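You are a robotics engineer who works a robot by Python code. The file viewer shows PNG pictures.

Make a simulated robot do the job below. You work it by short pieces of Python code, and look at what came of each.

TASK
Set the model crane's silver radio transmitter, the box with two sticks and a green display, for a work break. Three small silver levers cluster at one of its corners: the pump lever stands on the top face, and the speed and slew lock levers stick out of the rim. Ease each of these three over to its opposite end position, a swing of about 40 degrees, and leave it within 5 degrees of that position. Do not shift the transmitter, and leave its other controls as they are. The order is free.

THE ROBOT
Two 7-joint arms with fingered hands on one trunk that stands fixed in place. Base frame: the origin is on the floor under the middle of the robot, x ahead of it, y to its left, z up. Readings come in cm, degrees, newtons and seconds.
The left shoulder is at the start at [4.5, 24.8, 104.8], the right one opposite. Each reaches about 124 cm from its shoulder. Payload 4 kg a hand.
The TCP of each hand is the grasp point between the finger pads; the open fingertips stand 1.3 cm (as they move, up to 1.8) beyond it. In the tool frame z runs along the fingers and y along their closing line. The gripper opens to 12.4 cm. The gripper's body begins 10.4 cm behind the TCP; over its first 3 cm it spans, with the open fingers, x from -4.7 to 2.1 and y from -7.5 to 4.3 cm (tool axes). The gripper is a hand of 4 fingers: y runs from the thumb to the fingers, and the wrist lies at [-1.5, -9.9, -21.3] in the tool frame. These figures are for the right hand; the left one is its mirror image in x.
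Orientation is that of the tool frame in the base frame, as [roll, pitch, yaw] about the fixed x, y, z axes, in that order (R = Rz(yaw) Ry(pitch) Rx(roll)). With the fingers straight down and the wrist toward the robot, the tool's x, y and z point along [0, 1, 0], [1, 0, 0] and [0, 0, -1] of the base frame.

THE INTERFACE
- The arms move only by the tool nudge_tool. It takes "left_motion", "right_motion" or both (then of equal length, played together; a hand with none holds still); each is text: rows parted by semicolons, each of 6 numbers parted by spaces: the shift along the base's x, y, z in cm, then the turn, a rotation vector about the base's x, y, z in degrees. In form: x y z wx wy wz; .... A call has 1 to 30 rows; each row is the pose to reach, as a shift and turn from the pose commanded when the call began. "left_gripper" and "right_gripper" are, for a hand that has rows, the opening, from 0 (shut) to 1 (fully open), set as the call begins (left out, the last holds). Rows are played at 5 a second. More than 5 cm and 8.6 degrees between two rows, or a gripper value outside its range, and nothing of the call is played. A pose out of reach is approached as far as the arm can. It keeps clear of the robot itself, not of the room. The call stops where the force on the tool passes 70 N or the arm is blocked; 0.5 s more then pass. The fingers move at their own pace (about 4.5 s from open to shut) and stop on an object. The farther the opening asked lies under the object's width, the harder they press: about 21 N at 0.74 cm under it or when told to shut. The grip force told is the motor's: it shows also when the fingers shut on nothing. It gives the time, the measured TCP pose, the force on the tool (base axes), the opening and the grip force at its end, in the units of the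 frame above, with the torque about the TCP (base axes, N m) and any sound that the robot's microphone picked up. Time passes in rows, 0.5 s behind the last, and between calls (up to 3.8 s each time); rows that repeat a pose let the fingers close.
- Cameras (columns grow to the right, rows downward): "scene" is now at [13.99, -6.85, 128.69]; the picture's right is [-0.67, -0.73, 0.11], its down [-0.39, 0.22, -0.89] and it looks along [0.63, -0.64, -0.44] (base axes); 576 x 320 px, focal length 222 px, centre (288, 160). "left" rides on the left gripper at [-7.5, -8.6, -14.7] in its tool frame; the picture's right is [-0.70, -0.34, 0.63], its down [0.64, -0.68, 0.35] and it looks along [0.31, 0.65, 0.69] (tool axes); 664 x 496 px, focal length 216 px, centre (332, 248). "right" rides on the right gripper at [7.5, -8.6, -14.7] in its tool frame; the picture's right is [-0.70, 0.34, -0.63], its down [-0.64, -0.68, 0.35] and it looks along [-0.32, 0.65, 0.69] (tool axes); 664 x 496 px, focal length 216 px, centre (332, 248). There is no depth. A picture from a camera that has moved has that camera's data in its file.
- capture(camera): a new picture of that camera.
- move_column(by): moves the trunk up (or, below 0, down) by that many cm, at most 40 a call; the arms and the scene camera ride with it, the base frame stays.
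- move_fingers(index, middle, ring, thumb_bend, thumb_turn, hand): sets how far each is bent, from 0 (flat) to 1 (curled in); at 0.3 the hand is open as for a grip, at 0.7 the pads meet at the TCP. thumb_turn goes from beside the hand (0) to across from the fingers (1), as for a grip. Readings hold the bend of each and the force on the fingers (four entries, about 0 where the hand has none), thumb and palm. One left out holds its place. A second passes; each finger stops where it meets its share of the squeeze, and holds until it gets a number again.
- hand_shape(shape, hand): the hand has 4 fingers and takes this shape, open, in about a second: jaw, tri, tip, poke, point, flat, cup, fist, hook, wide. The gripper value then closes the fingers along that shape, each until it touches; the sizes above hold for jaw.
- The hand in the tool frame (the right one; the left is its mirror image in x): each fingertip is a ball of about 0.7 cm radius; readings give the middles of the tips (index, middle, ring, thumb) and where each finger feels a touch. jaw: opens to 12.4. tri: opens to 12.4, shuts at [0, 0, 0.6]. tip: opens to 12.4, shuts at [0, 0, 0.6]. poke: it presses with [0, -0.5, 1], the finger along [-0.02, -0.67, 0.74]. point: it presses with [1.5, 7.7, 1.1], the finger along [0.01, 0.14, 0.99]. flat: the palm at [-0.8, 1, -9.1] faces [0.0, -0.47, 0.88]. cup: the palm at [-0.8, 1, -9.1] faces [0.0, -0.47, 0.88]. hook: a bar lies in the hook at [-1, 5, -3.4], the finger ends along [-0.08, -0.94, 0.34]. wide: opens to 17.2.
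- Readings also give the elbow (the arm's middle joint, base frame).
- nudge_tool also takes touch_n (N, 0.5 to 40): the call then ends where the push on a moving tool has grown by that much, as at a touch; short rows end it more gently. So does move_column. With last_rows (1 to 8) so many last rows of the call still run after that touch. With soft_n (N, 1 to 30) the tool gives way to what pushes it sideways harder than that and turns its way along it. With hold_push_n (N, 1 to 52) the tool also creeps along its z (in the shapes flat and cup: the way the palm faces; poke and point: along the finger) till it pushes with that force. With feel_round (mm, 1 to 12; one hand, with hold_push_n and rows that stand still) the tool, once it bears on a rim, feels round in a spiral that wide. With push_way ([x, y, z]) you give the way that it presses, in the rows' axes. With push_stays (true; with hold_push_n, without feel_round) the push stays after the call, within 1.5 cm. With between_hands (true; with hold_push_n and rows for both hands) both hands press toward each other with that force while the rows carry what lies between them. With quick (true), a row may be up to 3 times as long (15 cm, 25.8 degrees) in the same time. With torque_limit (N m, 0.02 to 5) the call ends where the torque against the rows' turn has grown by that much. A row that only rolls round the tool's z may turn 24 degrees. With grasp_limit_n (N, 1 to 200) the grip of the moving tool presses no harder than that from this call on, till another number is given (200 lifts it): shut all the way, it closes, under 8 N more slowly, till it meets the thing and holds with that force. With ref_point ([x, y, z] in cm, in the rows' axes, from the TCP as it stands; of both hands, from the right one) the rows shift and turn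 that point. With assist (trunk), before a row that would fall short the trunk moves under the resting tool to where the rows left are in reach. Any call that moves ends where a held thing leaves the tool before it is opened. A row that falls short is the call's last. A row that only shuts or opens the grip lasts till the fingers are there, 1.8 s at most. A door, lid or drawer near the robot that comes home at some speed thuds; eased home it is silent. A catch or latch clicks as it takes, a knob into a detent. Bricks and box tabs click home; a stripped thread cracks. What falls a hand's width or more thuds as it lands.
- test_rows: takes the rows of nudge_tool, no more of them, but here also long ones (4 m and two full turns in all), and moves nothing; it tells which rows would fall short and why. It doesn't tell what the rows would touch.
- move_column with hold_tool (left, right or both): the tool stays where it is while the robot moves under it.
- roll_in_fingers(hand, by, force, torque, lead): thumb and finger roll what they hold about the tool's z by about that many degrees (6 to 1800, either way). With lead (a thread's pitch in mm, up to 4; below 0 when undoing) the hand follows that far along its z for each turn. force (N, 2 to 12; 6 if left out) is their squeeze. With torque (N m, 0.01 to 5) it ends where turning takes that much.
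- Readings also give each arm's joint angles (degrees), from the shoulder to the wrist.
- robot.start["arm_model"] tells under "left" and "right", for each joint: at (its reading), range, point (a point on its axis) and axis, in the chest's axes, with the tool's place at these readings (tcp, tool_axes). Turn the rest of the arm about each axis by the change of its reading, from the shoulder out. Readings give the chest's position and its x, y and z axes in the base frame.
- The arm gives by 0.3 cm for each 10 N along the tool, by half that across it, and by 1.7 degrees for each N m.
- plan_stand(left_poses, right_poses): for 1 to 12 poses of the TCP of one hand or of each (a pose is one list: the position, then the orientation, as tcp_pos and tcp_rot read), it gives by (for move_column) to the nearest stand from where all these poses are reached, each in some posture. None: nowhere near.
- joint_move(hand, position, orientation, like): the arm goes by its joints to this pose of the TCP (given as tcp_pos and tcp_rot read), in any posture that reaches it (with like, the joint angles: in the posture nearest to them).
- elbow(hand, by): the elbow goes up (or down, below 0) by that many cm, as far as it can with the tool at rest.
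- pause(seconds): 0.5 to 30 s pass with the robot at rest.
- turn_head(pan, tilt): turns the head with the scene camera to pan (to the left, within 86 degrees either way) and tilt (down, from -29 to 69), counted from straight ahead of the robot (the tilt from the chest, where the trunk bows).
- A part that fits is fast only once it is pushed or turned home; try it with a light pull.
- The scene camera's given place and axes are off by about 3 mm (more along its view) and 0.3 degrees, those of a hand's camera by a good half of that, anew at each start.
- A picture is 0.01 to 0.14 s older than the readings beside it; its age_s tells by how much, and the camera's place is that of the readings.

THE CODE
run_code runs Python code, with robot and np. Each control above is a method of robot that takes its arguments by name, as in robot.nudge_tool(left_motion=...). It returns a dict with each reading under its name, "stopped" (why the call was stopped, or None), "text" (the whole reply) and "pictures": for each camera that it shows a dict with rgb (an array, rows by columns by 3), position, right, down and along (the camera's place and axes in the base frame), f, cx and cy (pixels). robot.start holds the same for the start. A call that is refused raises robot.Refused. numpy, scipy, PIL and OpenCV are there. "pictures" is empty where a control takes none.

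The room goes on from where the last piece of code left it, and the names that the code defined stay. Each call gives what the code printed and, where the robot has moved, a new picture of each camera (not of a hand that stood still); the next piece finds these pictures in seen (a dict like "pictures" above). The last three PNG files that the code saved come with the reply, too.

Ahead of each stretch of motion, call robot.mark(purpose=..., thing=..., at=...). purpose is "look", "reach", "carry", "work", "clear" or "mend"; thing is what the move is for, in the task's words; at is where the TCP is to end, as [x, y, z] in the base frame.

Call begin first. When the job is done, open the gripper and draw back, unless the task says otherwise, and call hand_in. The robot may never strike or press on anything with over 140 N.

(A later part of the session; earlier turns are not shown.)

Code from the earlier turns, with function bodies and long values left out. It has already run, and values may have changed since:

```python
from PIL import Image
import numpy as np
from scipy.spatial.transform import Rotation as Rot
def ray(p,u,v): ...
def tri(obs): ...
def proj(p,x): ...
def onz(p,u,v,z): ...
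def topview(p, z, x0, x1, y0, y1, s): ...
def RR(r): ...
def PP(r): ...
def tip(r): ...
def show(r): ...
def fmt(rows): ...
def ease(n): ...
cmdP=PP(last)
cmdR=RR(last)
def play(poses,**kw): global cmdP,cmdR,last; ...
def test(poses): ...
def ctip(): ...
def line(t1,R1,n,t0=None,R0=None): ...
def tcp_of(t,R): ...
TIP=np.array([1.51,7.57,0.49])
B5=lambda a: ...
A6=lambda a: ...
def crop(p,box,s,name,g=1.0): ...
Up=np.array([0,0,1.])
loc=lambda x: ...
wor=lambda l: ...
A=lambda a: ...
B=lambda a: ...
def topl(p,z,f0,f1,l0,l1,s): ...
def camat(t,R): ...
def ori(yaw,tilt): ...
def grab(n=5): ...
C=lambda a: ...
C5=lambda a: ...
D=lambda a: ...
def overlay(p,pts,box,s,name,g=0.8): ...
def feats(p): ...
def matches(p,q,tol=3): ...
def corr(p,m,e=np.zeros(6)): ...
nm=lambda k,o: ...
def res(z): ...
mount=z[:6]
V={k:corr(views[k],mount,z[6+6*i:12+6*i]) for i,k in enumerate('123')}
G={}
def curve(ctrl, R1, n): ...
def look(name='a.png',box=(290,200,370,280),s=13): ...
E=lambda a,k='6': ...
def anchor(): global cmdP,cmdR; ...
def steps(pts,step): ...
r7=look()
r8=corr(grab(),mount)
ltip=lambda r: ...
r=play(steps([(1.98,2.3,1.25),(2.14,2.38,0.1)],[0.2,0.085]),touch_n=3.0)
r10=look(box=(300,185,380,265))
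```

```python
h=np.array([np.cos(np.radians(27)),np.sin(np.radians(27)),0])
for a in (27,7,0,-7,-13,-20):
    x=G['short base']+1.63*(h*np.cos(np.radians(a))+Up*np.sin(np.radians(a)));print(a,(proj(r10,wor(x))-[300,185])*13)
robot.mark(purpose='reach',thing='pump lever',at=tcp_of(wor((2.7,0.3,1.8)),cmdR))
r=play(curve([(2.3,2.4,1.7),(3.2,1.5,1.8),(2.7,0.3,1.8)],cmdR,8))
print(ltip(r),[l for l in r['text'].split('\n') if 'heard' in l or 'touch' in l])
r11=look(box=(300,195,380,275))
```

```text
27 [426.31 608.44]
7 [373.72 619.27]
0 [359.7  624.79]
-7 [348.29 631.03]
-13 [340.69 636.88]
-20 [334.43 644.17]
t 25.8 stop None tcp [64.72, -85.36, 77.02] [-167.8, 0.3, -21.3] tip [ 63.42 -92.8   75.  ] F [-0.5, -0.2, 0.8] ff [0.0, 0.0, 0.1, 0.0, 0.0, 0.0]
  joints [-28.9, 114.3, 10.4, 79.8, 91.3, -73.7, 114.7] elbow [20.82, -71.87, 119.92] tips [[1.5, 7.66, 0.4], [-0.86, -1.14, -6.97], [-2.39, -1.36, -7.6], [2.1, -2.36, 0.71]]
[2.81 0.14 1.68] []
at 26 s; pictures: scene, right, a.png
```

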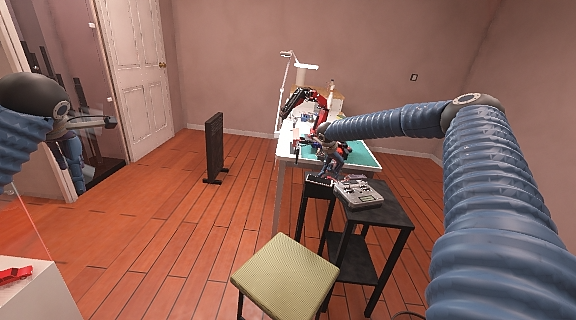

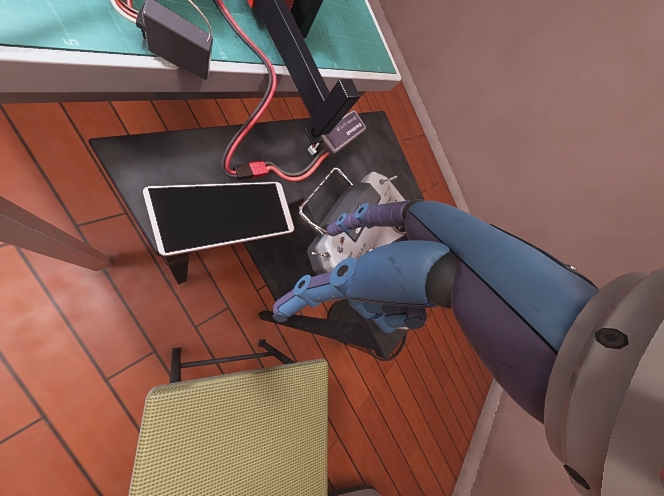

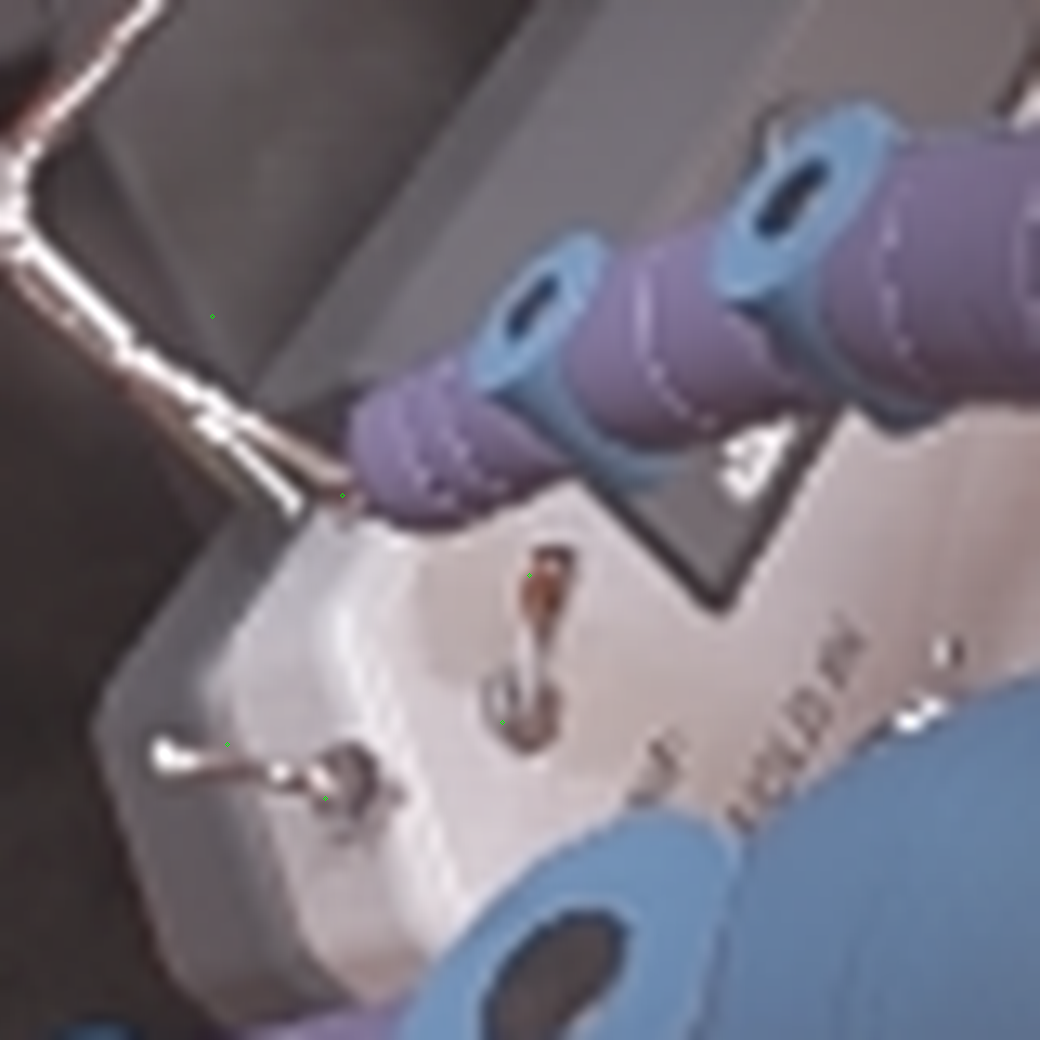

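```python
robot.mark(purpose='work',thing='pump lever',at=tcp_of(wor((0.8,0.3,2.25)),cmdR))
r=play(steps([(2.25,0.3,1.88),(1.45,0.3,2.17),(0.8,0.3,2.25)],[0.16,0.1,0.1]),touch_n=2.5)
print(ltip(r),[l for l in r['text'].split('\n') if 'heard' in l or 'touch' in l])
r12=look(box=(285,185,365,265))
```

```text
t 30.1 stop None tcp [62.95, -84.62, 77.52] [-167.9, 0.3, -21.3] tip [ 61.67 -92.01  75.44] F [0.2, 0.2, -0.3] ff [0.0, 0.0, 0.0, 0.1, 0.0, 0.0]
  joints [-24.5, 112.9, 7.6, 83.1, 89.6, -74.9, 116.1] elbow [19.43, -72.44, 119.73] tips [[1.5, 7.62, 0.49], [-0.86, -1.14, -6.97], [-2.39, -1.36, -7.6], [2.1, -2.36, 0.71]]
[0.89 0.17 2.2 ] ['heard: click']
at 30 s; pictures: scene, right, a.png
```

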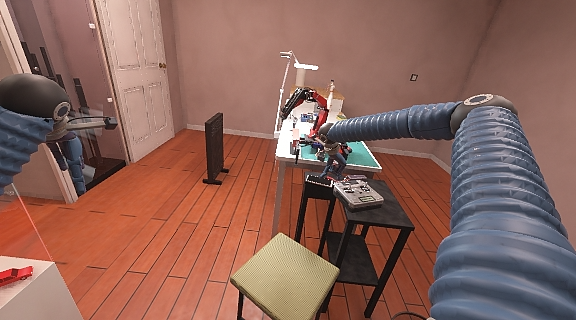

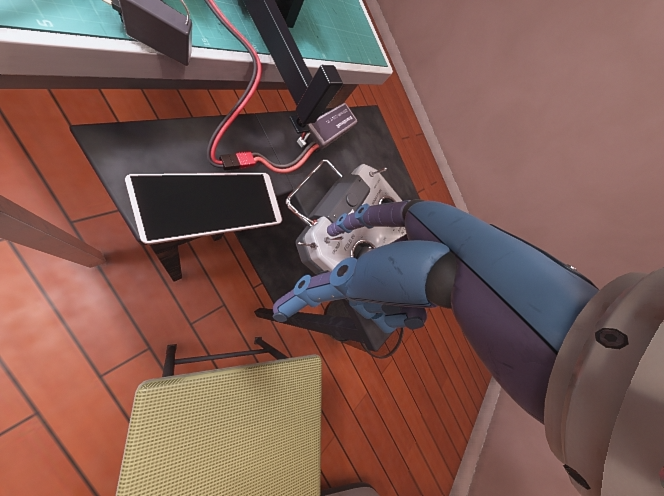

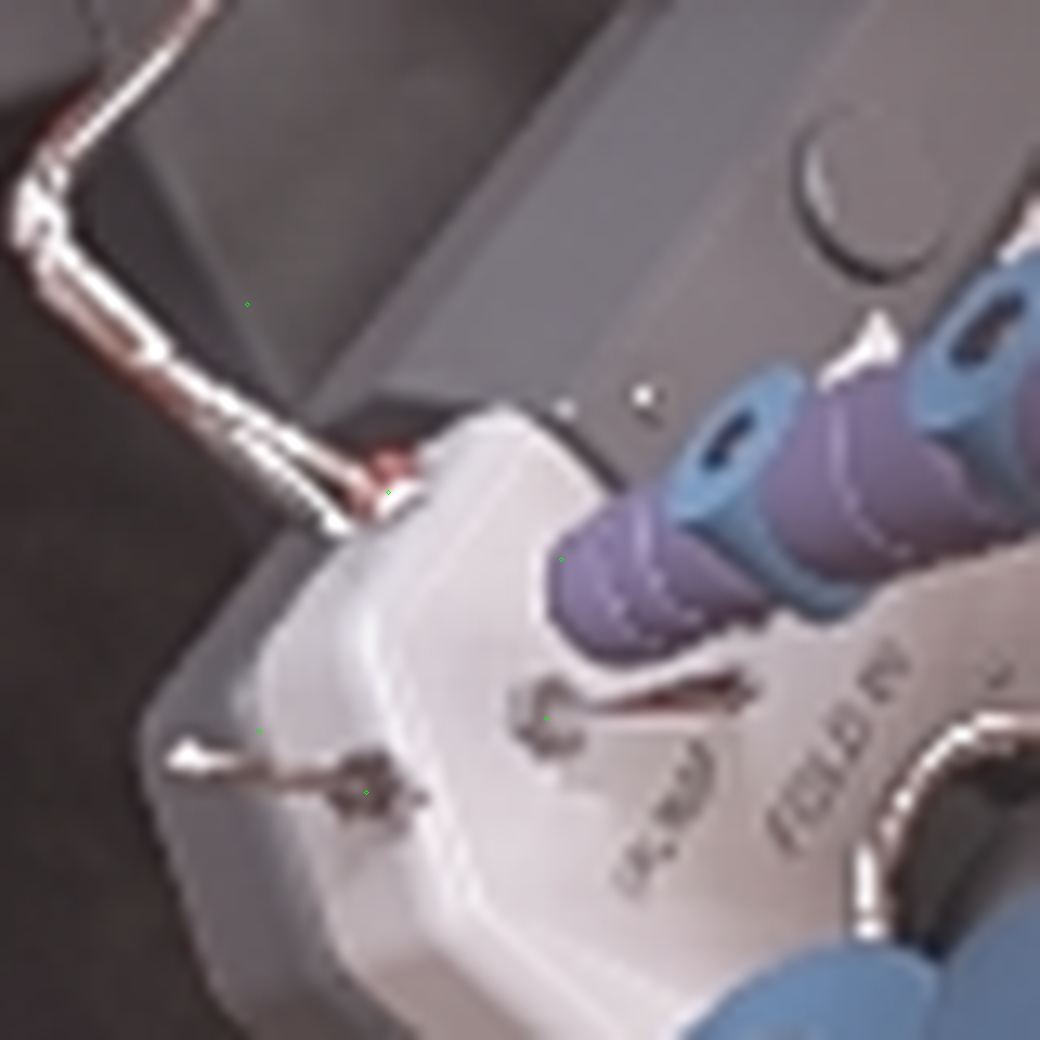

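```python
def swing(p,base,tip0,axis,px):
    best=[]
    for a in np.arange(0,60,0.5):
        x=base+Rot.from_rotvec(np.radians(a)*np.array(axis)).apply(tip0-base)
        best.append((np.linalg.norm(proj(p,wor(x))-px),a))
    return np.round(min(best),2)
px=lambda a:np.array([285+a[0]/13,185+a[1]/13])
print('pump',swing(r12,G['pump base'],G['pump tip'],(0,-1,0),px((730,690))))
print('short',swing(r12,G['short base'],G['short tip'],(-h[1],h[0],0),px((186,760))))
print('long',swing(r12,G['long base'],G['long tip'],(0,1,0),px((158,356))))
Rb=ori(30,0);tb=np.array([55,-80,91.])
poses=curve([(2.0,0.5,7),loc([59,-87,88]),loc(tb)],Rb,16)
test(poses)
robot.mark(purpose='clear',thing='transmitter',at=tcp_of(tb,Rb))
r=play(poses)
print([l for l in r['text'].split('\n') if 'heard' in l])
r13=corr(grab(),mount)
Image.fromarray(np.hstack([topl(V['2'],0,-18,8,-18,6,28),topl(r13,0,-18,8,-18,6,28)])).save('b.png')
c=proj(r13,wor((1.5,0,0))).astype(int)
_=overlay(r13,[(wor(G[k]),0.0) for k in G],(c[0]-25,c[1]-35,c[0]+75,c[1]+45),11,'a.png')
```

```text
pump [ 0.06 45.  ]
short [ 0.3 44. ]
long [ 0.8 39.5]
every row is in reach
right fingertips at the last pose, as now bent (base frame): [[55.0, -80.2, 91.0], [48.6, -73.8, 98.5], [47.2, -74.4, 99.1], [50.5, -71.4, 90.8]]
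t 33.8 stop None tcp [50.04, -74.35, 91.52] [-179.9, -0.2, 29.8] tip [ 55.13 -80.22  91.02] F [-0.5, -1.0, -0.3] ff [0.0, 0.1, 0.0, 0.1, 0.0, 0.0]
  joints [30.2, 122.3, -34.2, 118.8, 72.4, -59.8, 87.9] elbow [-1.85, -69.81, 130.32] tips [[1.5, 7.62, 0.49], [-0.86, -1.14, -6.97], [-2.39, -1.36, -7.6], [2.1, -2.36, 0.71]]
[]
at 34 s; pictures: scene, right, b.png, a.png
```

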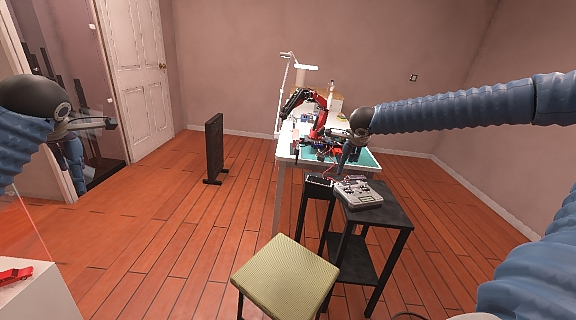

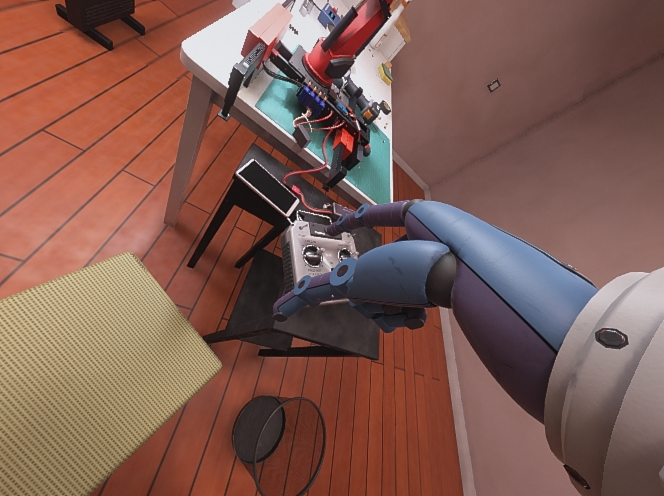

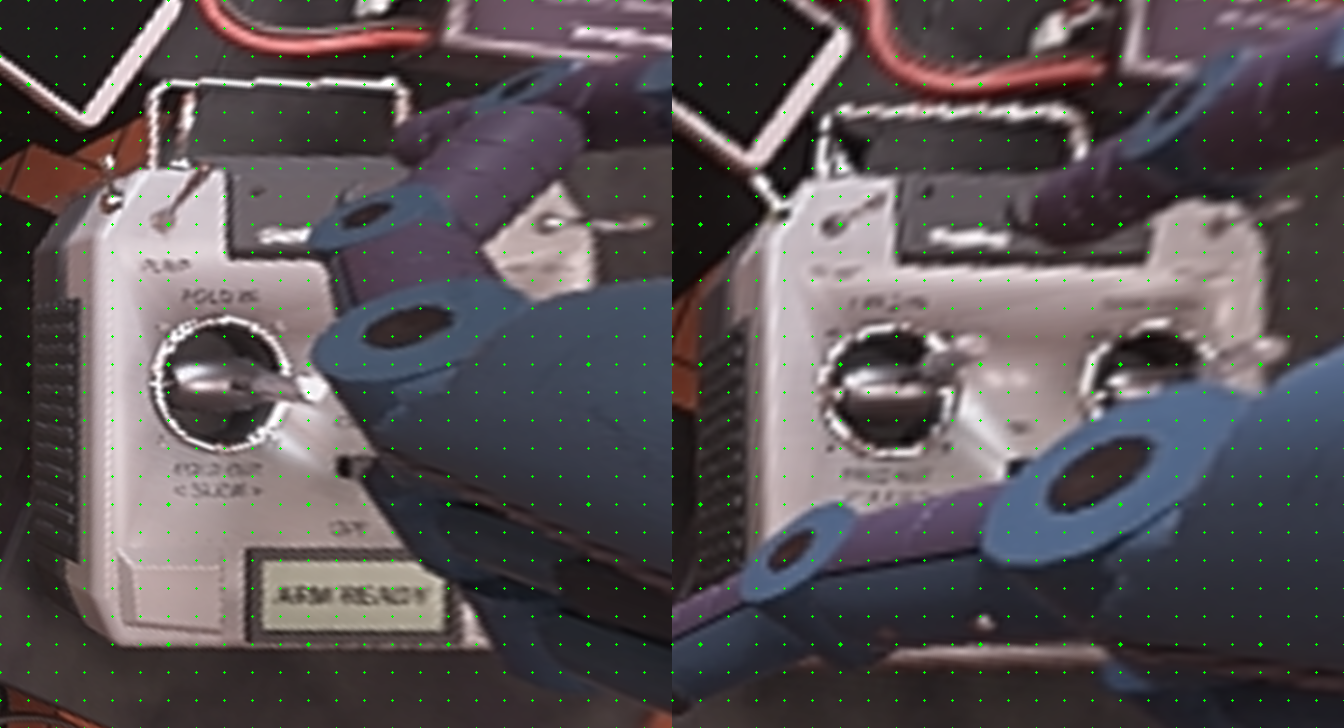

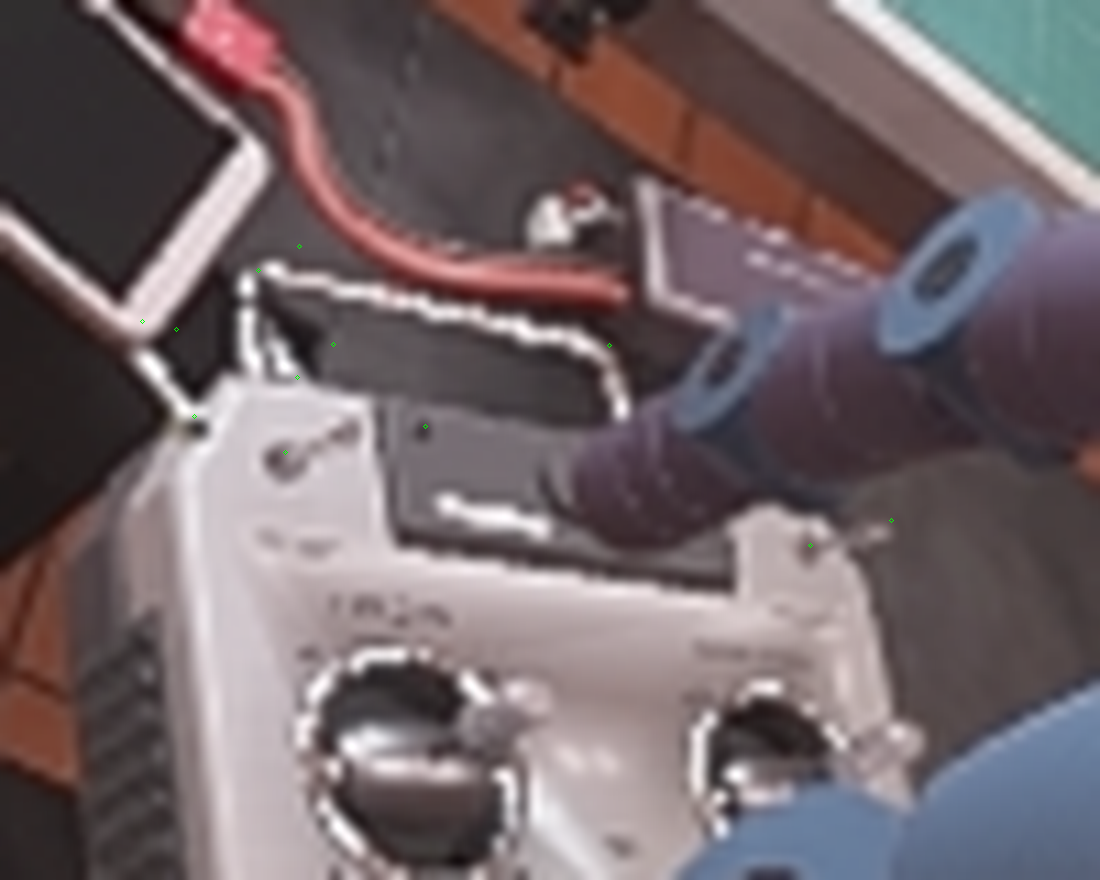

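```python
robot.mark(purpose='clear',thing='transmitter',at=cmdP.round(1).tolist())
r=robot.hand_shape(shape='jaw',hand='right');last=r;show(r);print(r['right_gripper_width'],[l for l in r['text'].split('\n') if 'heard' in l])
```

```text
t 34.7 stop None tcp [50.01, -74.31, 91.48] [-179.8, -0.3, 29.8] tip [ 54.17 -79.91  90.96] F [-0.8, -0.2, 0.0] ff [0.0, 0.0, 0.1, 0.0, 0.1, 0.1]
  joints [30.2, 122.3, -34.3, 118.9, 72.4, -59.7, 88.0] elbow [-2.02, -69.97, 130.31] tips [[0.82, 6.93, 0.5], [-0.87, 6.45, 0.55], [-2.52, 5.75, 0.19], [0.18, -6.65, 0.21]]
11.55 []
at 35 s; pictures: scene, right
```

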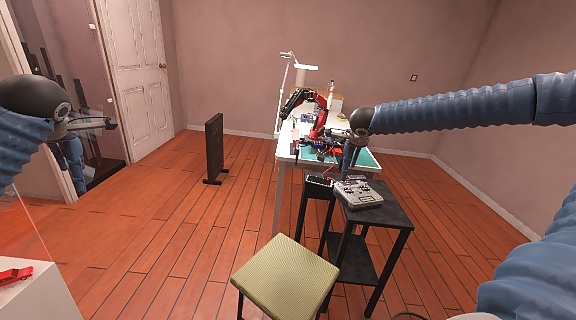

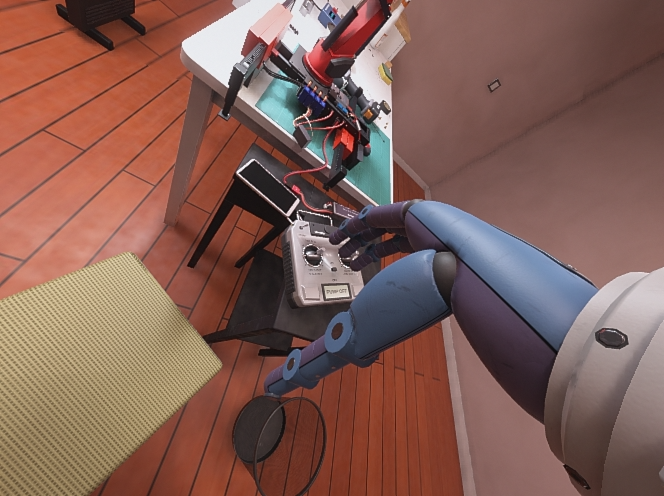

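```python
_=crop(grab(),(270,200,375,315),9,'a.png')
```

```text
at 35 s; pictures: a.png
```

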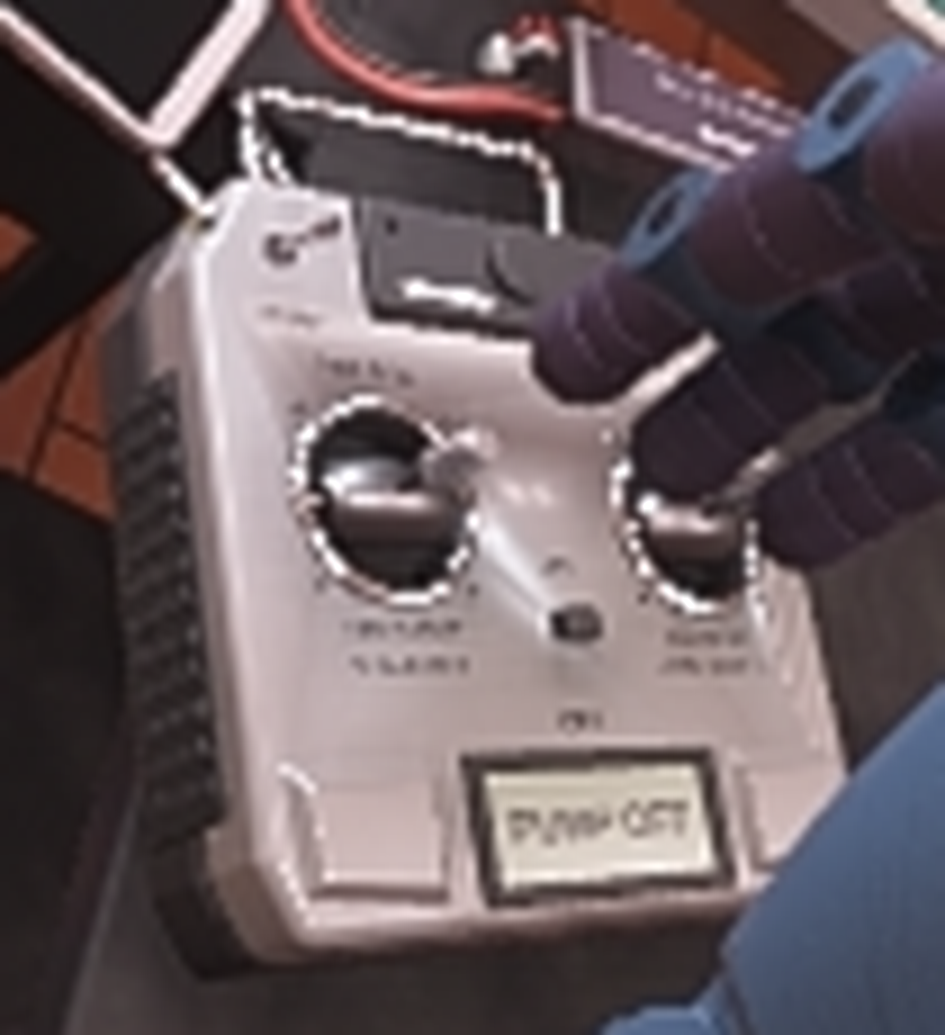

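Request:
hand_in()

```text
Handed in.
```

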